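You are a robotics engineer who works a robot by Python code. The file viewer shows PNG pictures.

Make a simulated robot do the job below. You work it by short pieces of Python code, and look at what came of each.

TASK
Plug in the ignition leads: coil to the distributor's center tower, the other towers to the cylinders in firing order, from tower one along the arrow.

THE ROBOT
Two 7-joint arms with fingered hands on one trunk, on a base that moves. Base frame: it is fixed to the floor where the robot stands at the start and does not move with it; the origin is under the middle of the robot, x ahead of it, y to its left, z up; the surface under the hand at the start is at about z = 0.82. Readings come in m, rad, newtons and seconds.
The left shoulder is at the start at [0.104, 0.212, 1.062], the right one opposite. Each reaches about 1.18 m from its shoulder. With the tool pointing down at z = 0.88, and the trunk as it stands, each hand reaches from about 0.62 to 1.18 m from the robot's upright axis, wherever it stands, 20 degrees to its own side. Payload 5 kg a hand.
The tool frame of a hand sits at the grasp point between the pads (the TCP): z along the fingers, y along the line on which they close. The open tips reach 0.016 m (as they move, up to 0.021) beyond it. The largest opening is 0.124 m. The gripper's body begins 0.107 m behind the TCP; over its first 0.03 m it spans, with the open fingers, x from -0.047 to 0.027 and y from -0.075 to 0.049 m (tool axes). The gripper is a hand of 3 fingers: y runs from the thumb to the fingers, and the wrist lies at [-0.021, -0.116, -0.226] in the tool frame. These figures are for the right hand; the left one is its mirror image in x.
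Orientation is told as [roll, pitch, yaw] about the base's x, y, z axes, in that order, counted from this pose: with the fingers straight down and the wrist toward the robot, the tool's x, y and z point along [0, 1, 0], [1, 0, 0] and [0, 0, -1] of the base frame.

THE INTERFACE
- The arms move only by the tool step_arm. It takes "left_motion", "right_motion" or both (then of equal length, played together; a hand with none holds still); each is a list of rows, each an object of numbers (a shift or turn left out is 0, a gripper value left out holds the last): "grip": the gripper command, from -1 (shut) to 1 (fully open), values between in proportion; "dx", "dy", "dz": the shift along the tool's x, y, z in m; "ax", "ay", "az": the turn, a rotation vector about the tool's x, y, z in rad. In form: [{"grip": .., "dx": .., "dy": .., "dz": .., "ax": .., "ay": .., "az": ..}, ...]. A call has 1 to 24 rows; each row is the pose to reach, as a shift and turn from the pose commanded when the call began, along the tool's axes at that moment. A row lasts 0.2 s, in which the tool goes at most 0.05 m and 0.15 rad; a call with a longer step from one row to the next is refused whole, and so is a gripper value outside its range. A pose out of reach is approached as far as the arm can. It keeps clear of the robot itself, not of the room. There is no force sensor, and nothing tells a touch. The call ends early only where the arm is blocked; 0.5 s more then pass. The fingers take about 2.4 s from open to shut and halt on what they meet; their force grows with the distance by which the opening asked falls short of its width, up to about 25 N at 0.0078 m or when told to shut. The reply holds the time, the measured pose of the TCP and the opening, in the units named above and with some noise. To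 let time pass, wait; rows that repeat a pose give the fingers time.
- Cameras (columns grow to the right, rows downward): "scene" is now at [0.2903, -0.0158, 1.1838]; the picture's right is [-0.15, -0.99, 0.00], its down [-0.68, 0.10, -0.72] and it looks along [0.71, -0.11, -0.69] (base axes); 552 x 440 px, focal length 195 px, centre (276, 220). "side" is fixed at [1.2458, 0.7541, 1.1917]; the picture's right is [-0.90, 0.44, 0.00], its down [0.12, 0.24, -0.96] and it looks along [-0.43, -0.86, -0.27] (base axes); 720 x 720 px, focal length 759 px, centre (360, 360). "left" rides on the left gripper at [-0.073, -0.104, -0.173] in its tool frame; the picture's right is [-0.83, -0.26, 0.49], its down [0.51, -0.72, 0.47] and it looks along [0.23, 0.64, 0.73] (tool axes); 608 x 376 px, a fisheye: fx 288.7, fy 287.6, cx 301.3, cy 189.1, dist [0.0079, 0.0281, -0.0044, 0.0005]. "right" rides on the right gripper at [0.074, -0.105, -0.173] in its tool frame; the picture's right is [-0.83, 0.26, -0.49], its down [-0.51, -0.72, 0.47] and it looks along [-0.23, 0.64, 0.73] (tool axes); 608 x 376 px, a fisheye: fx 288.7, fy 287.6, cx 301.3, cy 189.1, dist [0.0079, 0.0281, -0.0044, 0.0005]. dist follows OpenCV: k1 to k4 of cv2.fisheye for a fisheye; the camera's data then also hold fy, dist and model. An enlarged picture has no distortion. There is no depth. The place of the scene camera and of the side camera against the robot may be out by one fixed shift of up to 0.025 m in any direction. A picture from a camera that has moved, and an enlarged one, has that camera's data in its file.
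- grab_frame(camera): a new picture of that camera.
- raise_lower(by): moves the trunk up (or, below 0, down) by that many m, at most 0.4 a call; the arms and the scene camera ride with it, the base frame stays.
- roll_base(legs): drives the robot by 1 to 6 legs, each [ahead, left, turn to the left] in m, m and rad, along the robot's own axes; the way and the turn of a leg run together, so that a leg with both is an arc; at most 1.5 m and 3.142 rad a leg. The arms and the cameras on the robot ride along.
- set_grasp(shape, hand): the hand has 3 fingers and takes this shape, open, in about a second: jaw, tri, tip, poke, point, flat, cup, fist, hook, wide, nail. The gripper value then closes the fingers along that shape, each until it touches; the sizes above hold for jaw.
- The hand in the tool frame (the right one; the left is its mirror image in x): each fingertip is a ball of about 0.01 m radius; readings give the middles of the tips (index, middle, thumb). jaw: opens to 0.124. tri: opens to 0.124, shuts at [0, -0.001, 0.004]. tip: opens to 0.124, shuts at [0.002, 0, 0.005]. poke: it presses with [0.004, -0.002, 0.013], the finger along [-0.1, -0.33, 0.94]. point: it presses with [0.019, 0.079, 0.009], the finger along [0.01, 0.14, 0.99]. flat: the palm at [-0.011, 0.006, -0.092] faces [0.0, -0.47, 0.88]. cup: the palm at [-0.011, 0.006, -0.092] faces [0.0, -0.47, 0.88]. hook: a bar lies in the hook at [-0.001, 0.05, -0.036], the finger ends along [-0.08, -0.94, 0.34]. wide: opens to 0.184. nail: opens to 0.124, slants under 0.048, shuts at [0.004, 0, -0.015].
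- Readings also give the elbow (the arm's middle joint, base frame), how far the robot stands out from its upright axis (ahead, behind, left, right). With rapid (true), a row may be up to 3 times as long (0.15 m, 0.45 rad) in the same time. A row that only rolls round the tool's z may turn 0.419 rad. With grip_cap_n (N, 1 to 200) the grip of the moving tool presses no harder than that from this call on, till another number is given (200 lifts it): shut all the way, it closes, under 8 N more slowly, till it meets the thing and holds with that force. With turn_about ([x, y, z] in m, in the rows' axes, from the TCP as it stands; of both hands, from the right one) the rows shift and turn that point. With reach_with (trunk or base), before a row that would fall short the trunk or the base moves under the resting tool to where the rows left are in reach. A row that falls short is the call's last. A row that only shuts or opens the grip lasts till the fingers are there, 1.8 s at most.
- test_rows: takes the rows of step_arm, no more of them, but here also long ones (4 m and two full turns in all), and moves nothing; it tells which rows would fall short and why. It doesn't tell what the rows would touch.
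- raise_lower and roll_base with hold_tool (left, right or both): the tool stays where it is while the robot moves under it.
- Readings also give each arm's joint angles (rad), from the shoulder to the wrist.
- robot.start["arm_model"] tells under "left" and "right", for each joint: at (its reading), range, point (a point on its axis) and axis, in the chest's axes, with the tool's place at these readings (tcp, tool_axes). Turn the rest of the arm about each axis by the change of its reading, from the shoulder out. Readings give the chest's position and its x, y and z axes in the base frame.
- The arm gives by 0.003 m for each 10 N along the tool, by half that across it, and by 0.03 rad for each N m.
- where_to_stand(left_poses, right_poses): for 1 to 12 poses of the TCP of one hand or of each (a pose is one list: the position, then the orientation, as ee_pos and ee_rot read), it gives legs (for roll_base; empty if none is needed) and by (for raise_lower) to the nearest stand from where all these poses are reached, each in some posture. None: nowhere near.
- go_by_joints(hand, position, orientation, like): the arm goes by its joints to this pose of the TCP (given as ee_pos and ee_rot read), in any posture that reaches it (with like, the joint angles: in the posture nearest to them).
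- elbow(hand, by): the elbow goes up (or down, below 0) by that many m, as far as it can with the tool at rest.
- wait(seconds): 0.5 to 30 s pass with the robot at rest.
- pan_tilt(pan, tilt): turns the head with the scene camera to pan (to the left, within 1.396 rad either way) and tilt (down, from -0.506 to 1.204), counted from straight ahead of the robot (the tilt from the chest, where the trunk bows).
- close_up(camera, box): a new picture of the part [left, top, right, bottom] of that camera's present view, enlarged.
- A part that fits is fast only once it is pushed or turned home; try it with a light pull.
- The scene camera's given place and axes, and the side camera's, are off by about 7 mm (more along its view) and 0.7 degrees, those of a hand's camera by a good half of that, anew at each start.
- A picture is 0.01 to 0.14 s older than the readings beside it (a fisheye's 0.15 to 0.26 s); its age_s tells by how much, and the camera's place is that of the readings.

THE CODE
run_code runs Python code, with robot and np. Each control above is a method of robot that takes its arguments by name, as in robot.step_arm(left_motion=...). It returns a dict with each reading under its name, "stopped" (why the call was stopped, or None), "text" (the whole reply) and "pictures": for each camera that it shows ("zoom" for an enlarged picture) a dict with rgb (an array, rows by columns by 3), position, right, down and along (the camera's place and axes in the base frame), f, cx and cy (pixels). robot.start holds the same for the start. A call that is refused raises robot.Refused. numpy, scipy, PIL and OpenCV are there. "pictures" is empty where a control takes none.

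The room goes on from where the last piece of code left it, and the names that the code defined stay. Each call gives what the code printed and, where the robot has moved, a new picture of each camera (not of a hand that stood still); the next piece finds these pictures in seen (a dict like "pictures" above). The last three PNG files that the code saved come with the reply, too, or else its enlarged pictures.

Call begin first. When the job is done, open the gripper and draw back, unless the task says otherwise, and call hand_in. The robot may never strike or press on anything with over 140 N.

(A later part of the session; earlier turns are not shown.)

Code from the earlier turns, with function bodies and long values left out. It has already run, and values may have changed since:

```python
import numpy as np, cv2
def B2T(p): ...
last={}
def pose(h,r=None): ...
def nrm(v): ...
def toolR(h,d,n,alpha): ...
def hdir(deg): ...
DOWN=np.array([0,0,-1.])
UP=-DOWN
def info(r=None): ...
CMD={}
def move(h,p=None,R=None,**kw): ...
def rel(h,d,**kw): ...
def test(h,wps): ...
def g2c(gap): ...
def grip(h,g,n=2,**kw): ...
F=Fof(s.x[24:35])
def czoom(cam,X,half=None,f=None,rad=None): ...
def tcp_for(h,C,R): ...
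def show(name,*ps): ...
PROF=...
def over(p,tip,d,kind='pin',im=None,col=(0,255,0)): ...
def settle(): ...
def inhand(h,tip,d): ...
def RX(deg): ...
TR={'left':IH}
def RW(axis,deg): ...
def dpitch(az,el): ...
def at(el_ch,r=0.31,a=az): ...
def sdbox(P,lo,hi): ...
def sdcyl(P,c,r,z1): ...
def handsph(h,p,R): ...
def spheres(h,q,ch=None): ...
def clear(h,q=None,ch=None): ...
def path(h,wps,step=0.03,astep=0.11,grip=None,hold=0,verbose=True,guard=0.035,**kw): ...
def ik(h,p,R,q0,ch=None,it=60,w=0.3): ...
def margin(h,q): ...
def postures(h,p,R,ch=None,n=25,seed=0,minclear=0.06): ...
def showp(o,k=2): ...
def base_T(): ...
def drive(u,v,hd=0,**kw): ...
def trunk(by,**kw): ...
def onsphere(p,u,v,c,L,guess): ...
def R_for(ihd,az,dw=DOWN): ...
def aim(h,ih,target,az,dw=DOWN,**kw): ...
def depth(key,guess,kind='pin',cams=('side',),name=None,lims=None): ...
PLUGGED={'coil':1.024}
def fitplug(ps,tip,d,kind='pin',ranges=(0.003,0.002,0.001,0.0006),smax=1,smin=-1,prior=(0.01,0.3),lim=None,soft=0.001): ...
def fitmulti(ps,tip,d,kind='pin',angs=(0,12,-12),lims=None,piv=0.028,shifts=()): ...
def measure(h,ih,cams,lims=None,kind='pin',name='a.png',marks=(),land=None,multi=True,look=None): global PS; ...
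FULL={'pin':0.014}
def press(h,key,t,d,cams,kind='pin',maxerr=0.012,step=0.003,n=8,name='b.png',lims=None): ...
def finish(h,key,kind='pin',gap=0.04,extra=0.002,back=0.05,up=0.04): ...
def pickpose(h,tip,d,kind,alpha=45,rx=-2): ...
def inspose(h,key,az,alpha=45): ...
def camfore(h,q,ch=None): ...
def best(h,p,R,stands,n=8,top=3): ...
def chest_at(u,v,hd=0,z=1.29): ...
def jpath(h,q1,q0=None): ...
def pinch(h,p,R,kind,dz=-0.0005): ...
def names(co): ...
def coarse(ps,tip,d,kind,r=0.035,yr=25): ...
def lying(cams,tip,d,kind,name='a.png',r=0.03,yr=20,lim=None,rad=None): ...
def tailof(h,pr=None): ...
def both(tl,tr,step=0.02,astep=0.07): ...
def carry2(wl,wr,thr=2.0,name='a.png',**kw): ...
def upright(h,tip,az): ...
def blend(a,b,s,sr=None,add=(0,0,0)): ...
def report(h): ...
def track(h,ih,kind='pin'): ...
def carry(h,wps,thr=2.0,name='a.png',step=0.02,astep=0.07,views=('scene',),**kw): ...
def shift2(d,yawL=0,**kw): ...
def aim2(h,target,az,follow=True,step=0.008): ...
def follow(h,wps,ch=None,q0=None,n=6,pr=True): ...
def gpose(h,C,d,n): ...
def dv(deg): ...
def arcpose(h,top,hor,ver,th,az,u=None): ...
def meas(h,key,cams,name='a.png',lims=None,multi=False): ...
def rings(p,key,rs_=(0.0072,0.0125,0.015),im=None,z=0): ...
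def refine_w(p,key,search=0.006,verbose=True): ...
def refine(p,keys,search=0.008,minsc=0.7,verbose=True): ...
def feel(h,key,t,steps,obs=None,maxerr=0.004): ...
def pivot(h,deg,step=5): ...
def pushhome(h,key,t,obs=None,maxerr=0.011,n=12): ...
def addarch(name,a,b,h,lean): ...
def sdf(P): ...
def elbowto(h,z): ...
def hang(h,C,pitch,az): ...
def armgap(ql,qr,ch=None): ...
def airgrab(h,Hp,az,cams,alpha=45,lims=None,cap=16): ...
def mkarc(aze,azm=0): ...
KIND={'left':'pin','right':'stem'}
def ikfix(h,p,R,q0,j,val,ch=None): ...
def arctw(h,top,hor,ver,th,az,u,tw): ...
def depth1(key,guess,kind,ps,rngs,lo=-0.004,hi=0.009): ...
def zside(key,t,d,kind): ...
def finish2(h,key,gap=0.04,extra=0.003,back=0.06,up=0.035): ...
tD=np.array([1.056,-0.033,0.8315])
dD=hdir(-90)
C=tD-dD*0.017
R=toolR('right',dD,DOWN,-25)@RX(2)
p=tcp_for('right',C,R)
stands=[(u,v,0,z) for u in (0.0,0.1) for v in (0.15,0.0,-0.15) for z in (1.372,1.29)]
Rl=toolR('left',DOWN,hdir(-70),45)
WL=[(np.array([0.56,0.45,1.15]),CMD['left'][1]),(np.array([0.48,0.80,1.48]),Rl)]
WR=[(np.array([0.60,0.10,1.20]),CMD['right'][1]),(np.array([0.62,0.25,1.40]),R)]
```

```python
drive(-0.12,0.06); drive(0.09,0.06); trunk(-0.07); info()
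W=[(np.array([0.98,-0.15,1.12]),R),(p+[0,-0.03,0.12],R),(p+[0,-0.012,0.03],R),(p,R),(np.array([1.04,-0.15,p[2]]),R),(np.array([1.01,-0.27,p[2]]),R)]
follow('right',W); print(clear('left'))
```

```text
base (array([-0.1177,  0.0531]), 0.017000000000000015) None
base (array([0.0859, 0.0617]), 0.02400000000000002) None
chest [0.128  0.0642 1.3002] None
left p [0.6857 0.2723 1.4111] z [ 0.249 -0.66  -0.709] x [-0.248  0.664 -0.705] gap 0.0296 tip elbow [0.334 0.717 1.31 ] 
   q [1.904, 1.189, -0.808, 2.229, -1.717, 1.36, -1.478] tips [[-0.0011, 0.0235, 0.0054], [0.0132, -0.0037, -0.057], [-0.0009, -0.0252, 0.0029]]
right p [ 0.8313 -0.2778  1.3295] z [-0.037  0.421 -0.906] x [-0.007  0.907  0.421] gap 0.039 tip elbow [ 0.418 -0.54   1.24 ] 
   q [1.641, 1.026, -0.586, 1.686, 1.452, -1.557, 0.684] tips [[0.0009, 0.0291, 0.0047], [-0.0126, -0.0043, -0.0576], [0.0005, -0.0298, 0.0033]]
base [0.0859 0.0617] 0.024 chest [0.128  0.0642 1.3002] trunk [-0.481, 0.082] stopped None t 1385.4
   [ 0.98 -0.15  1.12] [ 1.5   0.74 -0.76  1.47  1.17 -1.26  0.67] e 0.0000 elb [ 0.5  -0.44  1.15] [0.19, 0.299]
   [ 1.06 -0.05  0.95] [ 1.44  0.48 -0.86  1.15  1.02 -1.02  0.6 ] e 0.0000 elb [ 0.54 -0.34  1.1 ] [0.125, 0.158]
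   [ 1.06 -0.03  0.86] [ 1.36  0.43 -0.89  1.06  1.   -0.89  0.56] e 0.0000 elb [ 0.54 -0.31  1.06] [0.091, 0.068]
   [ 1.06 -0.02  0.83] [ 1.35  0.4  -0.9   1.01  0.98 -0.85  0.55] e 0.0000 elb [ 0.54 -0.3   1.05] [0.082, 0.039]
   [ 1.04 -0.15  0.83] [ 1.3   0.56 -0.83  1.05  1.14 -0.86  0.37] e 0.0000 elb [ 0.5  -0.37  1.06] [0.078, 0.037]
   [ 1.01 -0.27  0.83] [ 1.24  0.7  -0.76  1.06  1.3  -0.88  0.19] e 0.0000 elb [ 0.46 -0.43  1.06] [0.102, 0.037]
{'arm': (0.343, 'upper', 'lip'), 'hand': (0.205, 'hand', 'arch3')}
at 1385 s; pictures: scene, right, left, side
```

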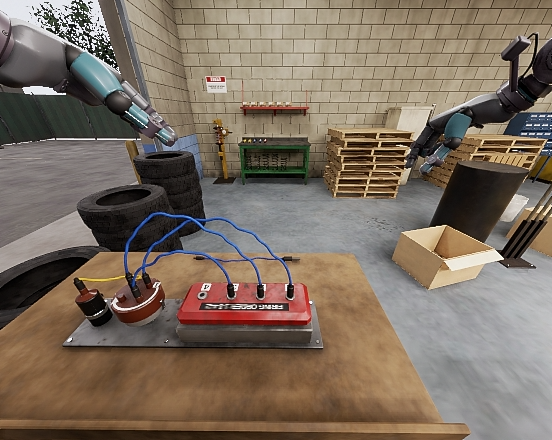

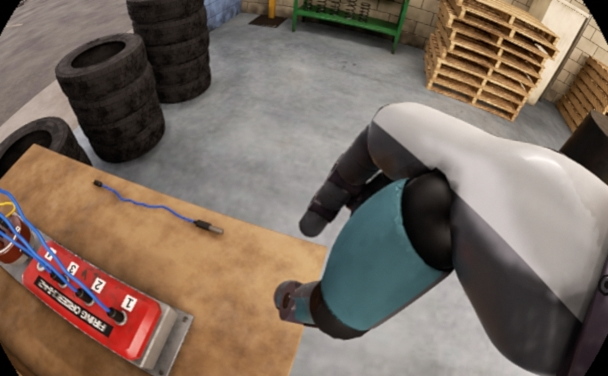

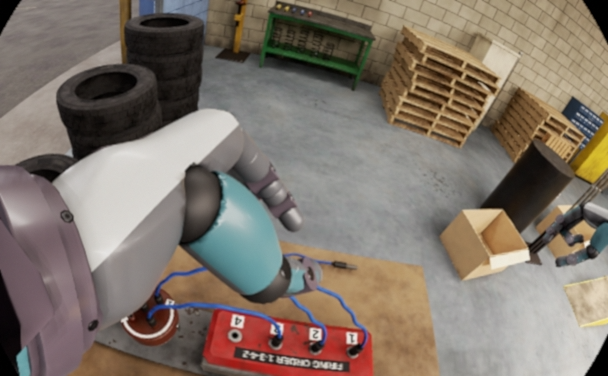

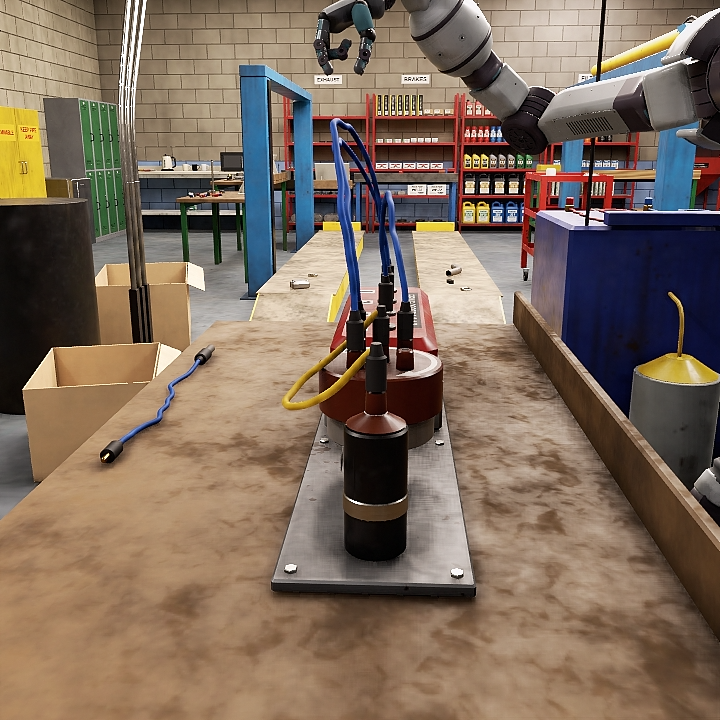

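```python
path('right',W[:1]); elbowto('right',1.27)
follow('right',W[1:]); path('right',W[1:3],step=0.025); settle()
tD,dD=lying(['right','side'],tD,dD,'stem',r=0.01,yr=8); print(tD,dD)
```

```text
right at [ 0.9788 -0.1496  1.1187] err mm [-1.2  0.4 -1.3] gap 0.039 q [1.49, 0.73, -0.75, 1.47, 1.16, -1.27, 0.66] {'arm': (0.186, 'upper', 'lip'), 'hand': (0.297, 'hand', 'cover')}
right elbow [ 0.49 -0.48  1.27] [1.89, 0.88, -1.41, 1.47, 1.47, -0.95, 0.75] {'arm': (0.306, 'upper', 'lip'), 'hand': (0.298, 'hand', 'cover')}
   [ 1.06 -0.05  0.95] [ 1.73  0.59 -1.47  1.15  1.38 -0.74  0.73] e 0.0000 elb [ 0.56 -0.37  1.2 ] [0.21, 0.158]
   [ 1.06 -0.03  0.86] [ 1.64  0.53 -1.49  1.06  1.35 -0.63  0.71] e 0.0000 elb [ 0.57 -0.35  1.16] [0.141, 0.068]
   [ 1.06 -0.02  0.83] [ 1.61  0.49 -1.5   1.01  1.34 -0.6   0.71] e 0.0000 elb [ 0.57 -0.33  1.15] [0.116, 0.039]
   [ 1.04 -0.15  0.83] [ 1.57  0.67 -1.43  1.05  1.51 -0.61  0.46] e 0.0000 elb [ 0.53 -0.4   1.15] [0.171, 0.037]
   [ 1.01 -0.27  0.83] [ 1.52  0.81 -1.35  1.06  1.68 -0.64  0.21] e 0.0000 elb [ 0.48 -0.46  1.15] [0.177, 0.037]
right at [ 1.0558 -0.0334  0.8641] err mm [-1.3 -2.6 -0.7] gap 0.039 q [1.64, 0.53, -1.49, 1.07, 1.35, -0.64, 0.72] {'arm': (0.142, 'fore', 'cover'), 'hand': (0.067, 'hand', 'table')}
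fit tip [ 1.0556 -0.0327  0.8313] d [ 0.004 -1.    -0.001] off [1.1 0.3] n 414 inl 0.98
[ 1.0556 -0.0327  0.8313] [ 0.0036 -1.     -0.0014]
at 1396 s; pictures: scene, right, side, a.png
```

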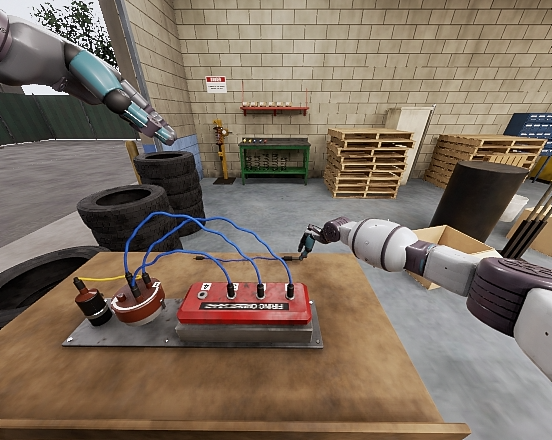

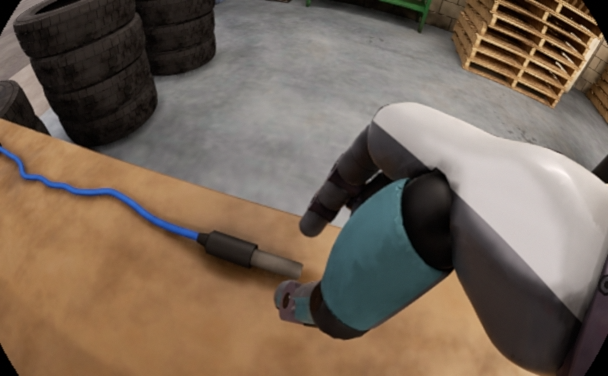

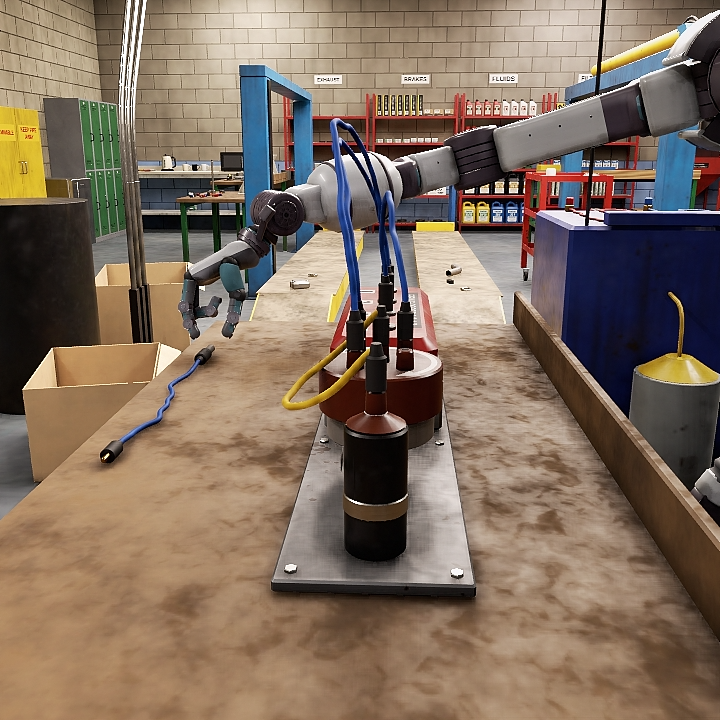

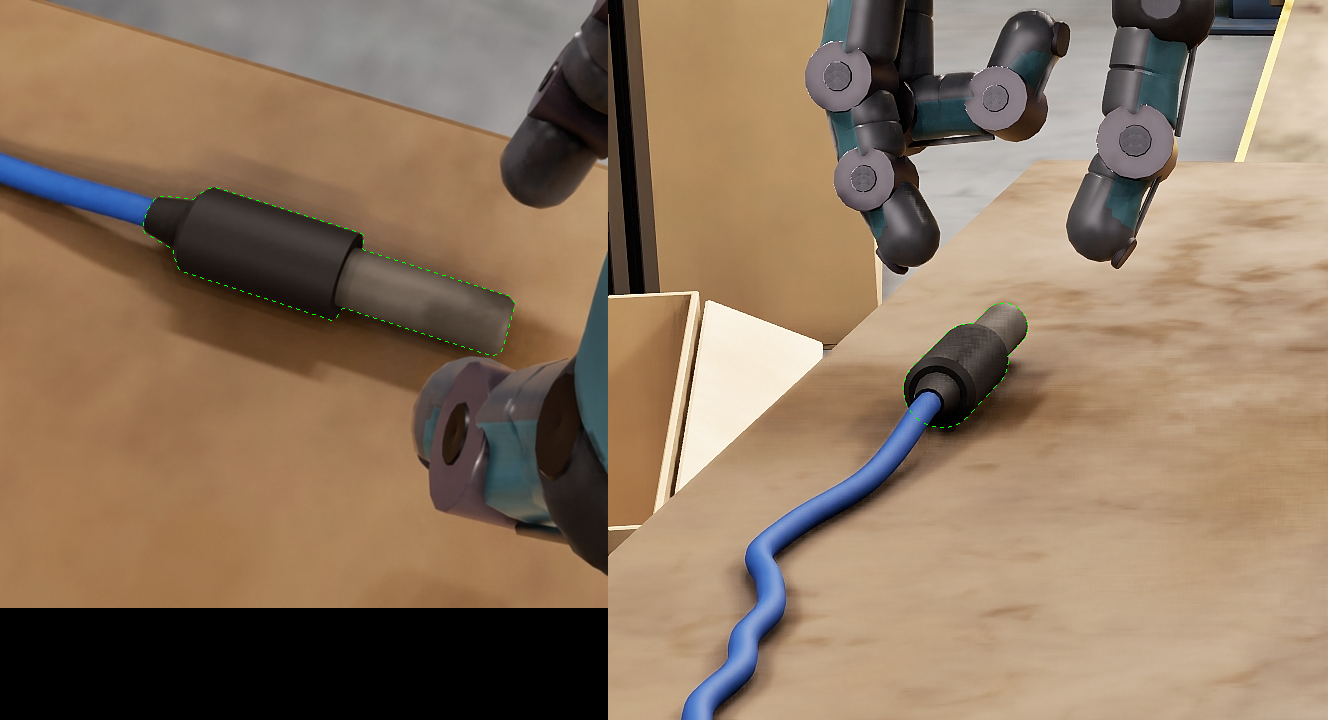

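```python
C=tD-dD*0.018; C[2]=0.8322
R=toolR('right',[0,-1,0],DOWN,-25)@RX(1); p=tcp_for('right',C,R)
grip('right',g2c(0.027),grip_cap_n=12)
move('right',p+[0,0,0.004],R,step=0.01,verbose=False); settle()
move('right',p,R,step=0.004,verbose=False); settle()
grip('right',-1,n=3,grip_cap_n=10); settle()
rel('right',[0,0,0.005],step=0.005,verbose=False)
z=CMD['right'][0][2]
path('right',[(np.array([1.02,-0.09,z]),RW(UP,-14)@R),(np.array([0.98,-0.17,z]),RW(UP,-10)@R)],step=0.015,astep=0.06); settle()
z1=czoom('right',pose('right')[0],rad=0.08)
path('right',[(np.array([0.985,-0.225,z]),RW(UP,5)@R),(np.array([1.005,-0.265,z]),RW(UP,15)@R)],step=0.015,astep=0.06); settle()
z2=czoom('right',pose('right')[0],rad=0.08)
rel('right',[0,0,-0.004],step=0.004,verbose=False); grip('right',g2c(0.040),grip_cap_n=12)
rel('right',[0,0,0.04],step=0.015); settle()
pp=CMD['right'][0]
tD,dD=lying(['right','side'],pp[:2]+hdir(-78)[:2]*0.017,hdir(-78),'stem',r=0.012,yr=15); print(tD,dD); show('b.png',z1,z2)
```

```text
gap 0.0283 tips [[0.002, 0.0224, 0.005], [-0.0126, -0.0043, -0.0576], [0.0003, -0.0253, 0.0022]] None
gap 0.0089 tips [[0.0036, 0.0151, 0.0061], [-0.0126, -0.0043, -0.0576], [0.0006, -0.0169, 0.0042]] None
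right at [ 0.977  -0.1725  0.8402] err mm [-3.  -2.5 -0.3] gap 0.0093 q [1.58, 0.84, -1.52, 1.4, 1.06, -0.59, 1.1] {'arm': (0.179, 'fore', 'table'), 'hand': (0.044, 'hand', 'table')}
right at [ 1.0029 -0.2665  0.8403] err mm [-2.1 -1.5 -0.2] gap 0.0086 q [1.53, 0.76, -1.34, 0.92, 1.96, -0.79, -0.26] {'arm': (0.182, 'fore', 'table'), 'hand': (0.042, 'hand', 'table')}
gap 0.0423 tips [[0.0009, 0.0304, 0.0034], [-0.0132, -0.0052, -0.0599], [0.0013, -0.0244, 0.0033]] None
right at [ 1.0032 -0.2654  0.8764] err mm [-1.8 -0.4 -0.1] gap 0.0398 q [1.57, 0.79, -1.33, 0.98, 1.92, -0.81, -0.19] {'arm': (0.202, 'upper', 'lip'), 'hand': (0.078, 'hand', 'table')}
fit tip [ 1.0009 -0.2796  0.8317] d [ 0.146 -0.989 -0.001] off [0.3 0.2] n 359 inl 0.96
[ 1.0009 -0.2796  0.8317] [ 0.1462 -0.9893 -0.0012]
at 1413 s; pictures: scene, right, side, a.png, b.png
```

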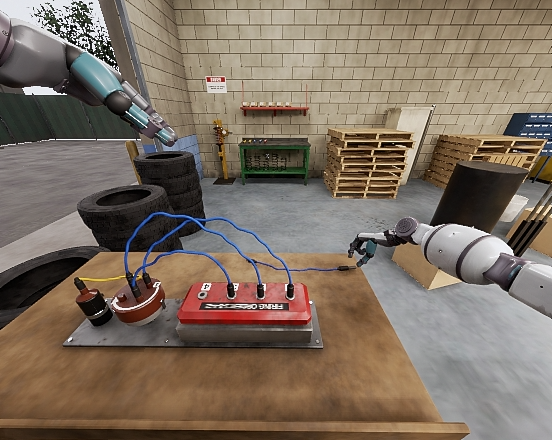

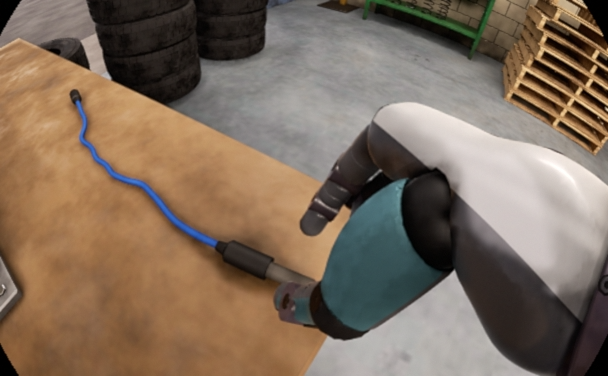

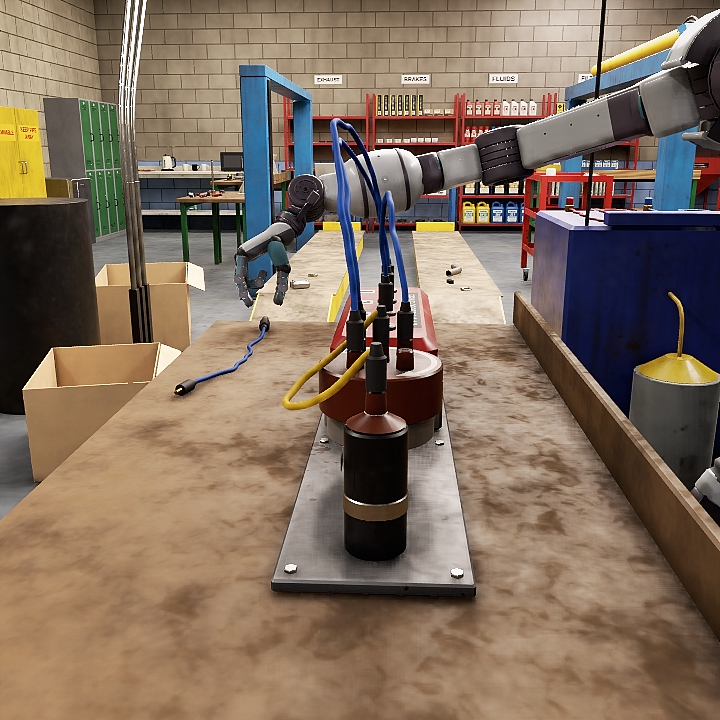

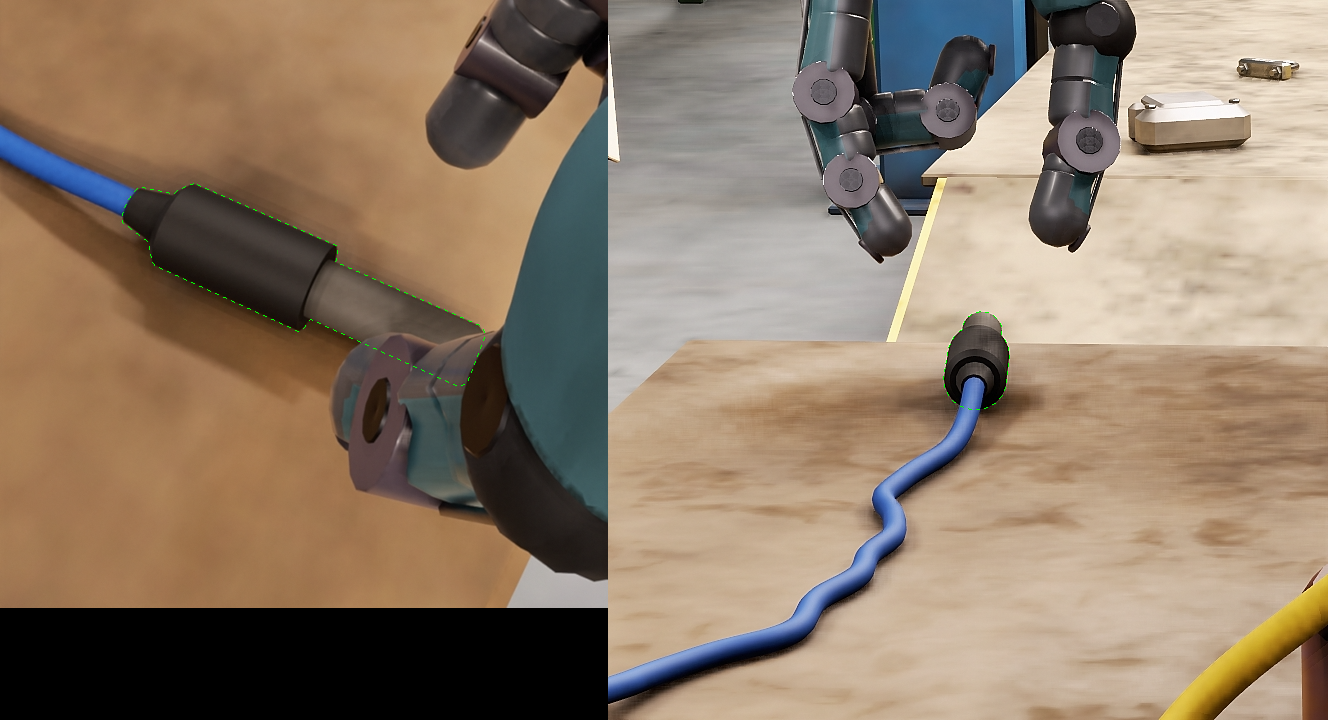

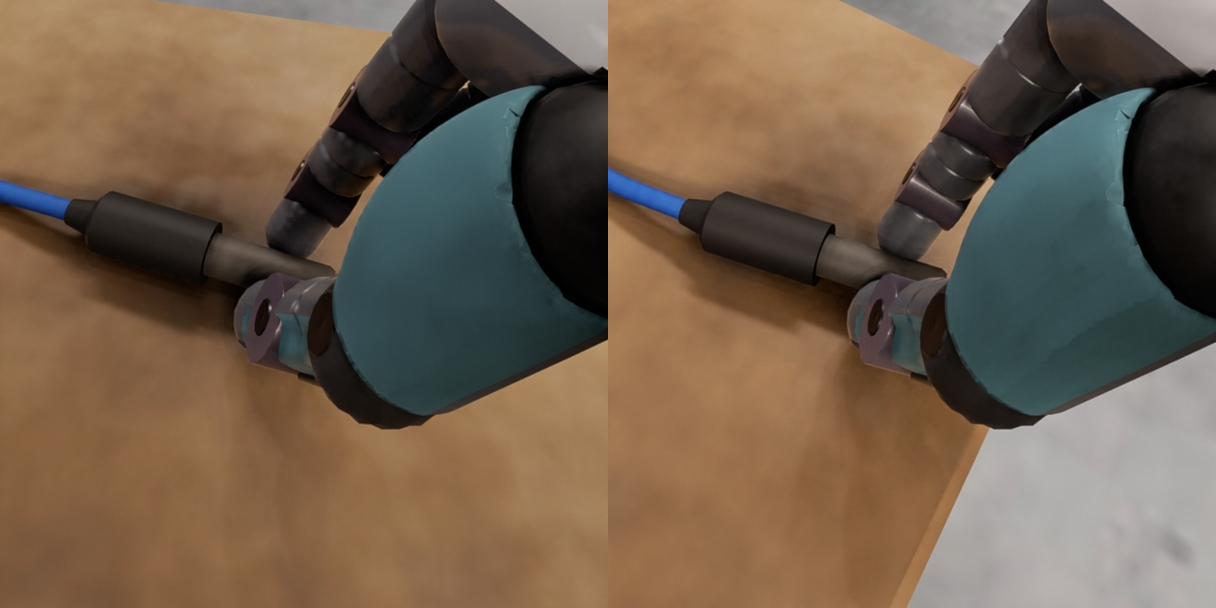

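```python
p,R=pickpose('right',tD,dD,'stem',47)
W=[(CMD['right'][0]+[-0.01,0.01,0.06],CMD['right'][1]),(p+[0,-0.02,0.13],R),(p+[0,0,0.035],R),(p,R)]
q=follow('right',W,n=10); print(clear('right',q))
path('right',W[:2],step=0.025,astep=0.1); settle(); print(last['right_joint angles'],B2T(last['right_elbow']))
q=follow('right',W[2:],n=10); print(clear('right',q))
```

```text
[ 0.99 -0.26  0.94] [ 1.64  0.85 -1.36  1.1   1.88 -0.84 -0.07] e 0.0000 elb [ 0.48 -0.48  1.19] [0.238, 0.14]
   [ 0.99 -0.24  0.97] [ 1.93  0.67 -1.88  1.52  0.51 -1.31  0.75] e 0.0000 elb [ 0.55 -0.41  1.27] [0.163, 0.071]
   [ 0.99 -0.22  0.87] [ 1.82  0.59 -1.91  1.42  0.43 -1.27  0.85] e 0.0000 elb [ 0.57 -0.38  1.22] [0.078, 0.026]
   [ 0.99 -0.22  0.84] [ 1.77  0.56 -1.92  1.37  0.4  -1.24  0.88] e 0.0000 elb [ 0.57 -0.37  1.2 ] [0.053, 0.02]
{'arm': (0.053, 'fore', 'cover'), 'hand': (0.02, 'hand', 'cover')}
right at [ 0.9916 -0.2374  0.9653] err mm [-0.8 -1.6  0. ] gap 0.0398 q [1.93, 0.67, -1.87, 1.52, 0.51, -1.31, 0.75] {'arm': (0.164, 'fore', 'arch1'), 'hand': (0.07, 'cam', 'cover')}
[1.932, 0.672, -1.873, 1.527, 0.506, -1.314, 0.752] [ 0.5522 -0.4089  1.2716]
   [ 0.99 -0.22  0.87] [ 1.82  0.59 -1.9   1.42  0.43 -1.27  0.85] e 0.0000 elb [ 0.57 -0.38  1.22] [0.078, 0.026]
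   [ 0.99 -0.22  0.84] [ 1.77  0.57 -1.92  1.37  0.4  -1.25  0.88] e 0.0000 elb [ 0.57 -0.37  1.2 ] [0.053, 0.02]
{'arm': (0.053, 'fore', 'cover'), 'hand': (0.02, 'hand', 'cover')}
at 1418 s; pictures: scene, right, side
```

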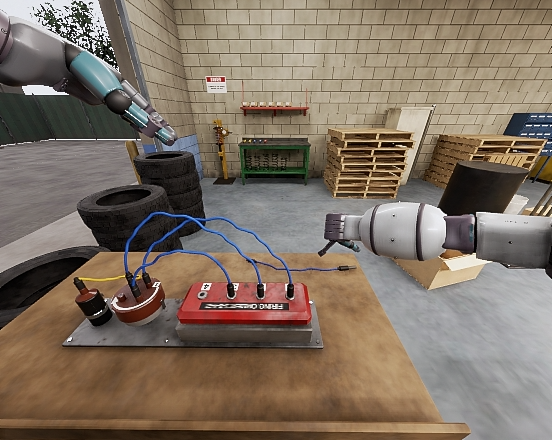

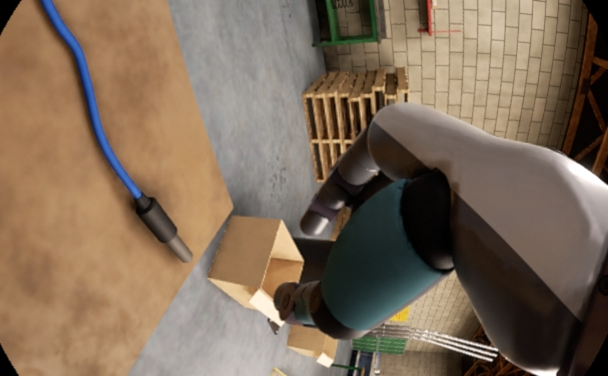

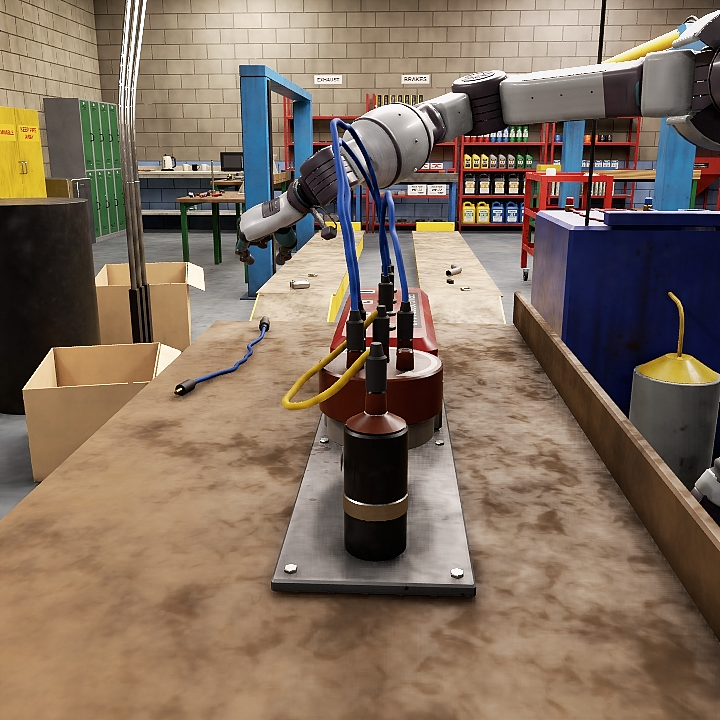

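```python
grip('right',g2c(0.042),grip_cap_n=12)
move('right',p+[0,0,0.02],R,step=0.015); settle()
tD,dD=lying(['right','side'],tD,dD,'stem',r=0.004,yr=4); print(tD,dD)
show('b.png',czoom('side',[0.85,-0.07,0.96],rad=0.14),czoom('scene',[0.85,-0.07,0.96],rad=0.16),czoom('left',[0.85,-0.07,0.96],rad=0.16))
```

```text
gap 0.0421 tips [[0.0012, 0.031, 0.0051], [-0.0132, -0.0044, -0.0566], [0.0002, -0.0319, 0.0042]] None
right at [ 0.9915 -0.2177  0.8547] err mm [-0.8 -1.8 -0.6] gap 0.042 q [1.79, 0.58, -1.9, 1.4, 0.41, -1.26, 0.86] {'arm': (0.067, 'fore', 'cover'), 'hand': (0.025, 'cam', 'cover')}
fit tip [ 1.001  -0.2799  0.8318] d [ 0.147 -0.989  0.001] off [0.7 2.3] n 319 inl 0.97
[ 1.001  -0.2799  0.8318] [ 0.1468 -0.9892  0.0005]
at 1421 s; pictures: scene, right, side, a.png, b.png
```

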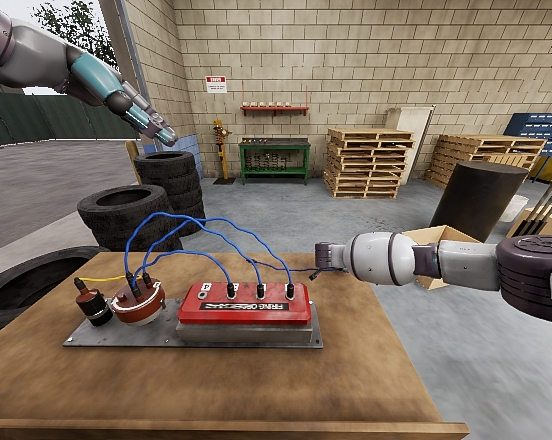

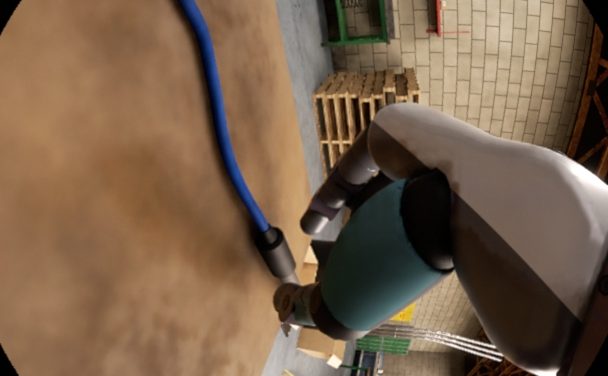

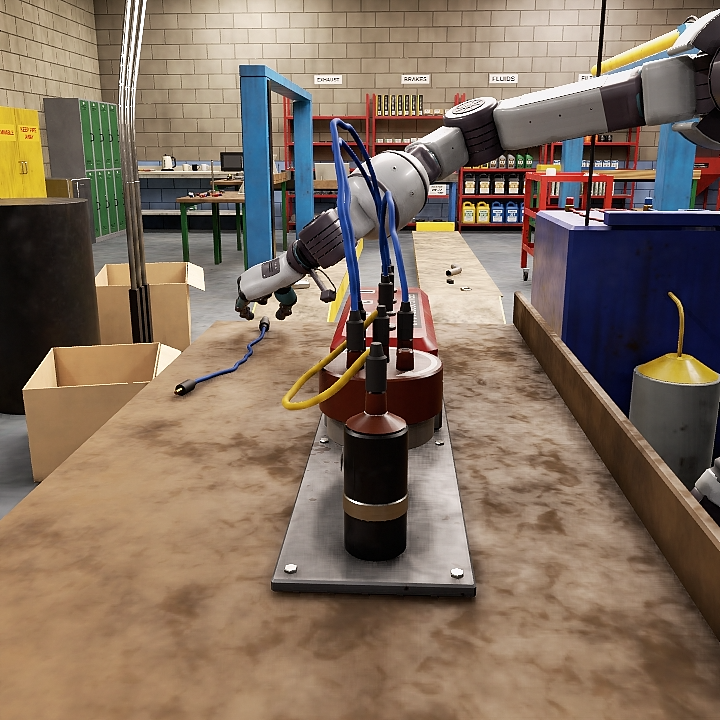

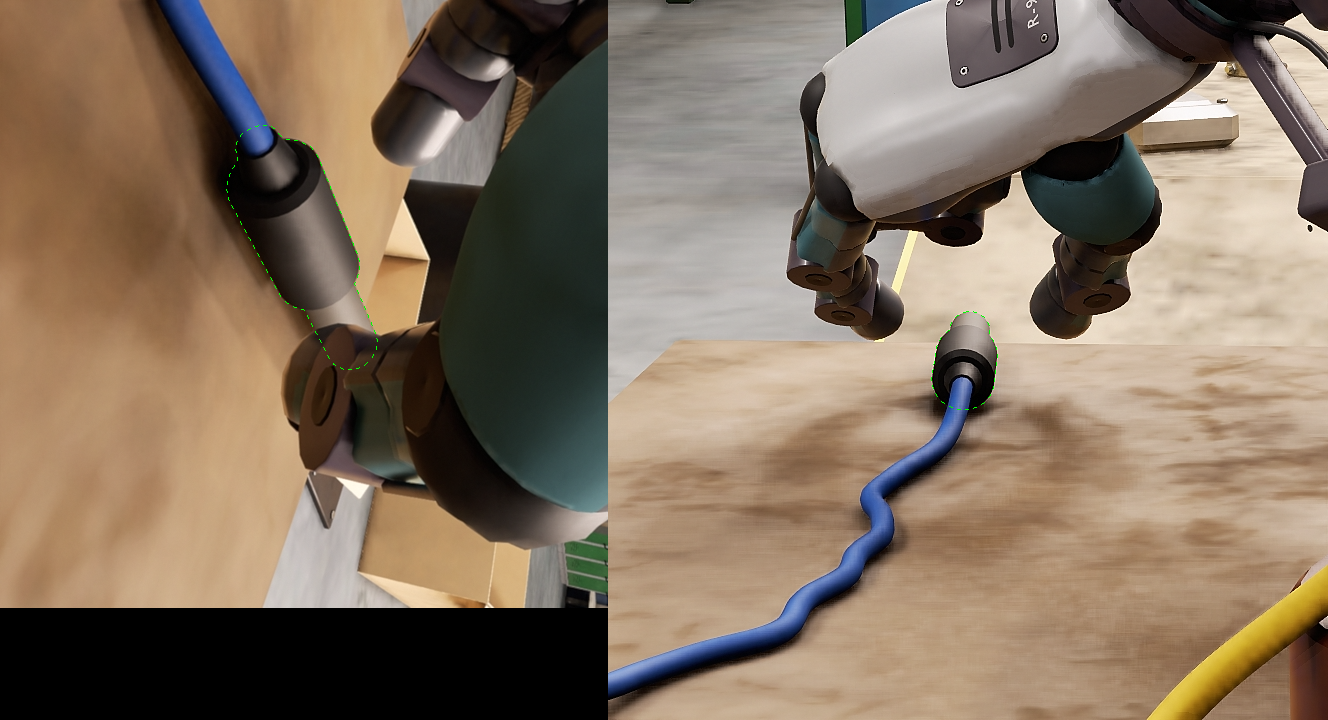

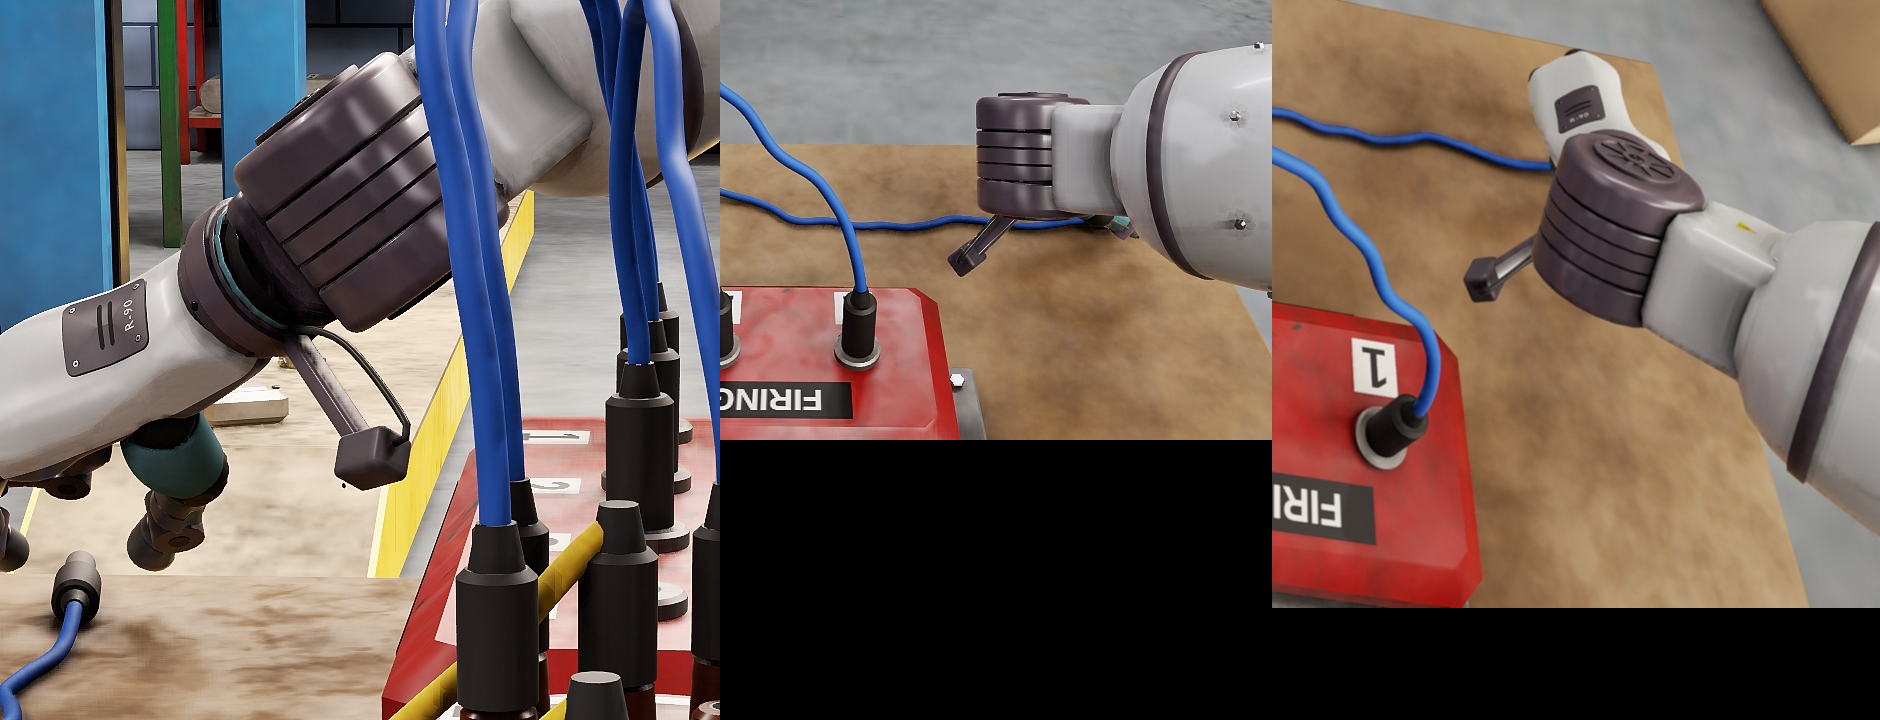

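```python
p,R=pickpose('right',tD,dD,'stem',47)
pinch('right',p,R,'stem',dz=-0.001)
rel('right',[0,0,0.02],step=0.008); settle()
grip('right',-1,n=2,grip_cap_n=22); settle()
t,d=measure('right',inhand('right',tD+[0,0,0.02],dD),['side','right'],lims=[None,(0.05,1)],kind='stem'); TR['right']=inhand('right',t,d); report('right')
H=[((0.99,-0.21,0.95),12,-80),((0.99,-0.17,1.06),28,-75),((0.99,-0.13,1.16),44,-62),((0.98,-0.10,1.25),56,-42),((0.97,-0.10,1.34),63,-20),((0.95,-0.12,1.44),65,0)]
wps=[hang('right',*x) for x in H]; follow('right',wps)
```

```text
gap 0.0274 tips [[0.002, 0.0231, 0.0049], [-0.0125, -0.0039, -0.056], [-0.001, -0.024, 0.0037]] None
right at [ 0.9893 -0.2173  0.8349] err mm [-3.1 -1.2  0.6] gap 0.0277 q [1.76, 0.57, -1.9, 1.37, 0.39, -1.24, 0.88] {'arm': (0.053, 'fore', 'cover'), 'hand': (0.019, 'hand', 'cover')}
gap 0.0163 tips [[0.0021, 0.0187, 0.0048], [-0.0122, -0.0033, -0.0605], [0.0001, -0.0174, 0.0034]] None
tip dist 0.0347 err [-1.7  0.4 -0.4]
right at [ 0.9907 -0.2174  0.8543] err mm [-1.7 -1.2  0. ] gap 0.0179 q [1.79, 0.58, -1.9, 1.4, 0.41, -1.26, 0.86] {'arm': (0.068, 'fore', 'cover'), 'hand': (0.026, 'cam', 'cover')}
gap 0.0169 tips [[0.0029, 0.0191, 0.0052], [-0.0121, -0.0027, -0.0695], [0.0003, -0.0164, 0.0036]] None
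multi fit tip [ 0.9973 -0.2801  0.8509] d [ 0.1   -0.995  0.012] off [0.8 0.3] n 225 inl 0.92
right alpha 46.1 side -4.2  s 62.1 mm  outward offset -0.3 mm  td 35.6
   [ 0.99 -0.21  0.95] [ 1.93  0.56 -1.94  1.47  0.48 -1.4   0.63] e 0.0000 elb [ 0.58 -0.36  1.27] [0.11, 0.031]
   [ 0.99 -0.17  1.06] [ 2.06  0.48 -2.01  1.55  0.41 -1.56  0.49] e 0.0000 elb [ 0.59 -0.33  1.32] [0.077, 0.045]
   [ 0.99 -0.13  1.16] [ 2.2   0.48 -2.11  1.7   0.24 -1.55  0.36] e 0.0000 elb [ 0.59 -0.33  1.38] [0.083, 0.039]
   [ 0.98 -0.1   1.25] [ 2.35  0.58 -2.2   1.89 -0.03 -1.34  0.31] e 0.0000 elb [ 0.55 -0.38  1.43] [0.153, 0.103]
   [ 0.97 -0.1   1.34] [ 2.48  0.8  -2.23  1.98 -0.37 -0.91  0.4 ] e 0.0000 elb [ 0.47 -0.46  1.45] [0.266, 0.208]
   [ 0.95 -0.12  1.44] [ 2.48  1.03 -2.03  1.92 -0.81 -0.36  0.74] e 0.0000 elb [ 0.4  -0.54  1.42] [0.393, 0.304]
at 1430 s; pictures: scene, right, side, a.png
```

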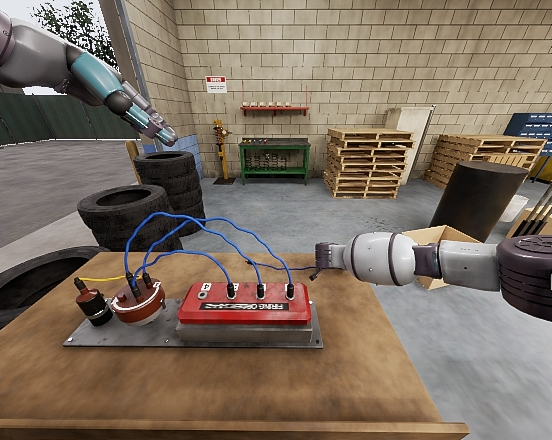

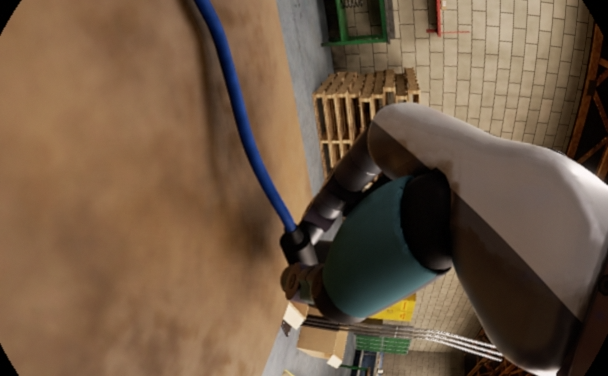

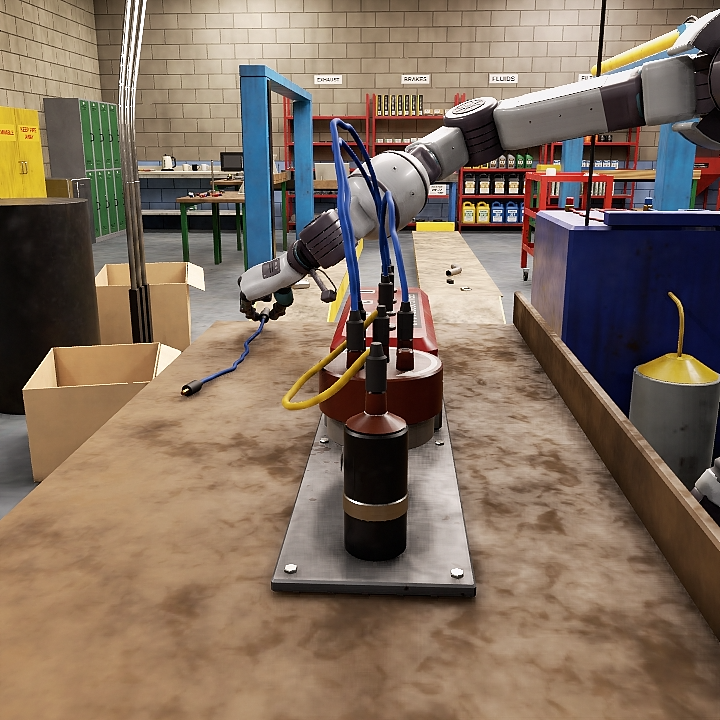

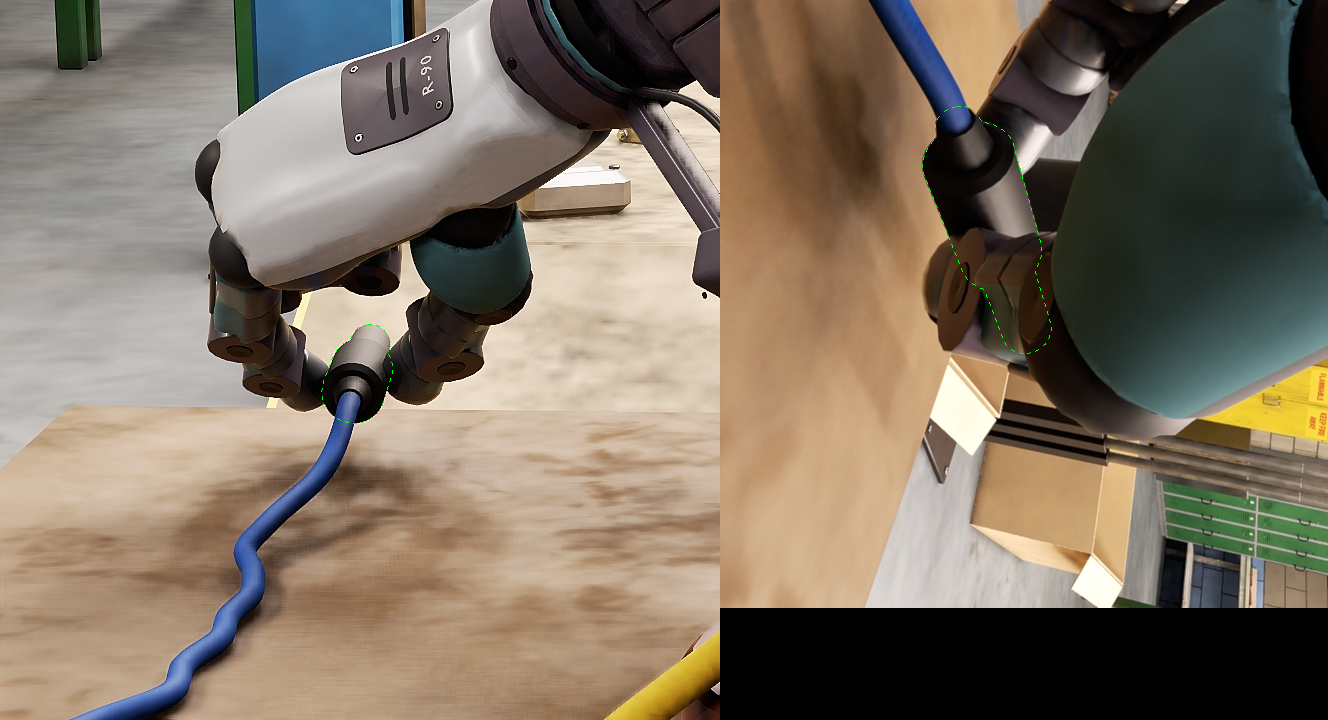

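```python
H=[((0.995,-0.225,0.95),12,-82),((0.995,-0.215,1.06),28,-75),((0.99,-0.20,1.16),44,-62),((0.98,-0.18,1.25),56,-42),((0.97,-0.17,1.34),63,-20),((0.95,-0.17,1.44),65,0)]
wps=[hang('right',*x) for x in H]; follow('right',wps)
carry('right',wps,views=('side',),step=0.016,astep=0.06)
```

```text
[ 1.   -0.22  0.95] [ 1.92  0.56 -1.94  1.44  0.49 -1.4   0.63] e 0.0000 elb [ 0.58 -0.36  1.27] [0.122, 0.041]
   [ 1.   -0.21  1.06] [ 2.06  0.55 -2.02  1.56  0.38 -1.51  0.48] e 0.0000 elb [ 0.58 -0.36  1.32] [0.112, 0.079]
   [ 0.99 -0.2   1.16] [ 2.21  0.6  -2.13  1.74  0.18 -1.48  0.35] e 0.0000 elb [ 0.56 -0.38  1.38] [0.136, 0.092]
   [ 0.98 -0.18  1.25] [ 2.36  0.74 -2.22  1.92 -0.12 -1.24  0.3 ] e 0.0000 elb [ 0.51 -0.44  1.42] [0.211, 0.163]
   [ 0.97 -0.17  1.34] [ 2.48  0.94 -2.22  1.97 -0.46 -0.79  0.41] e 0.0000 elb [ 0.43 -0.51  1.42] [0.317, 0.255]
   [ 0.95 -0.17  1.44] [ 2.39  1.12 -1.91  1.89 -0.98 -0.25  0.86] e 0.0000 elb [ 0.38 -0.56  1.38] [0.395, 0.336]
[ 0.996 -0.222  0.954] tail [-0.7 -0.5] alpha 44 td 35.6 [0.119, 0.039] q [1.9, 0.6, -1.9, 1.4, 0.5, -1.4, 0.6]
[ 0.996 -0.211  1.063] tail [-1.2 -1. ] alpha 44 td 35.6 [0.111, 0.078] q [2.1, 0.6, -2.0, 1.6, 0.4, -1.5, 0.5]
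[ 0.99  -0.195  1.161] tail [-1.9 -0.5] alpha 44 td 36.1 [0.135, 0.09] q [2.2, 0.6, -2.1, 1.7, 0.2, -1.5, 0.3]
[ 0.978 -0.176  1.251] tail [-2.3 -0.1] alpha 43 td 33.7 [0.21, 0.162] q [2.3, 0.8, -2.2, 1.9, -0.1, -1.2, 0.2]
STOP
at 1443 s; pictures: scene, right, side, a.png
```

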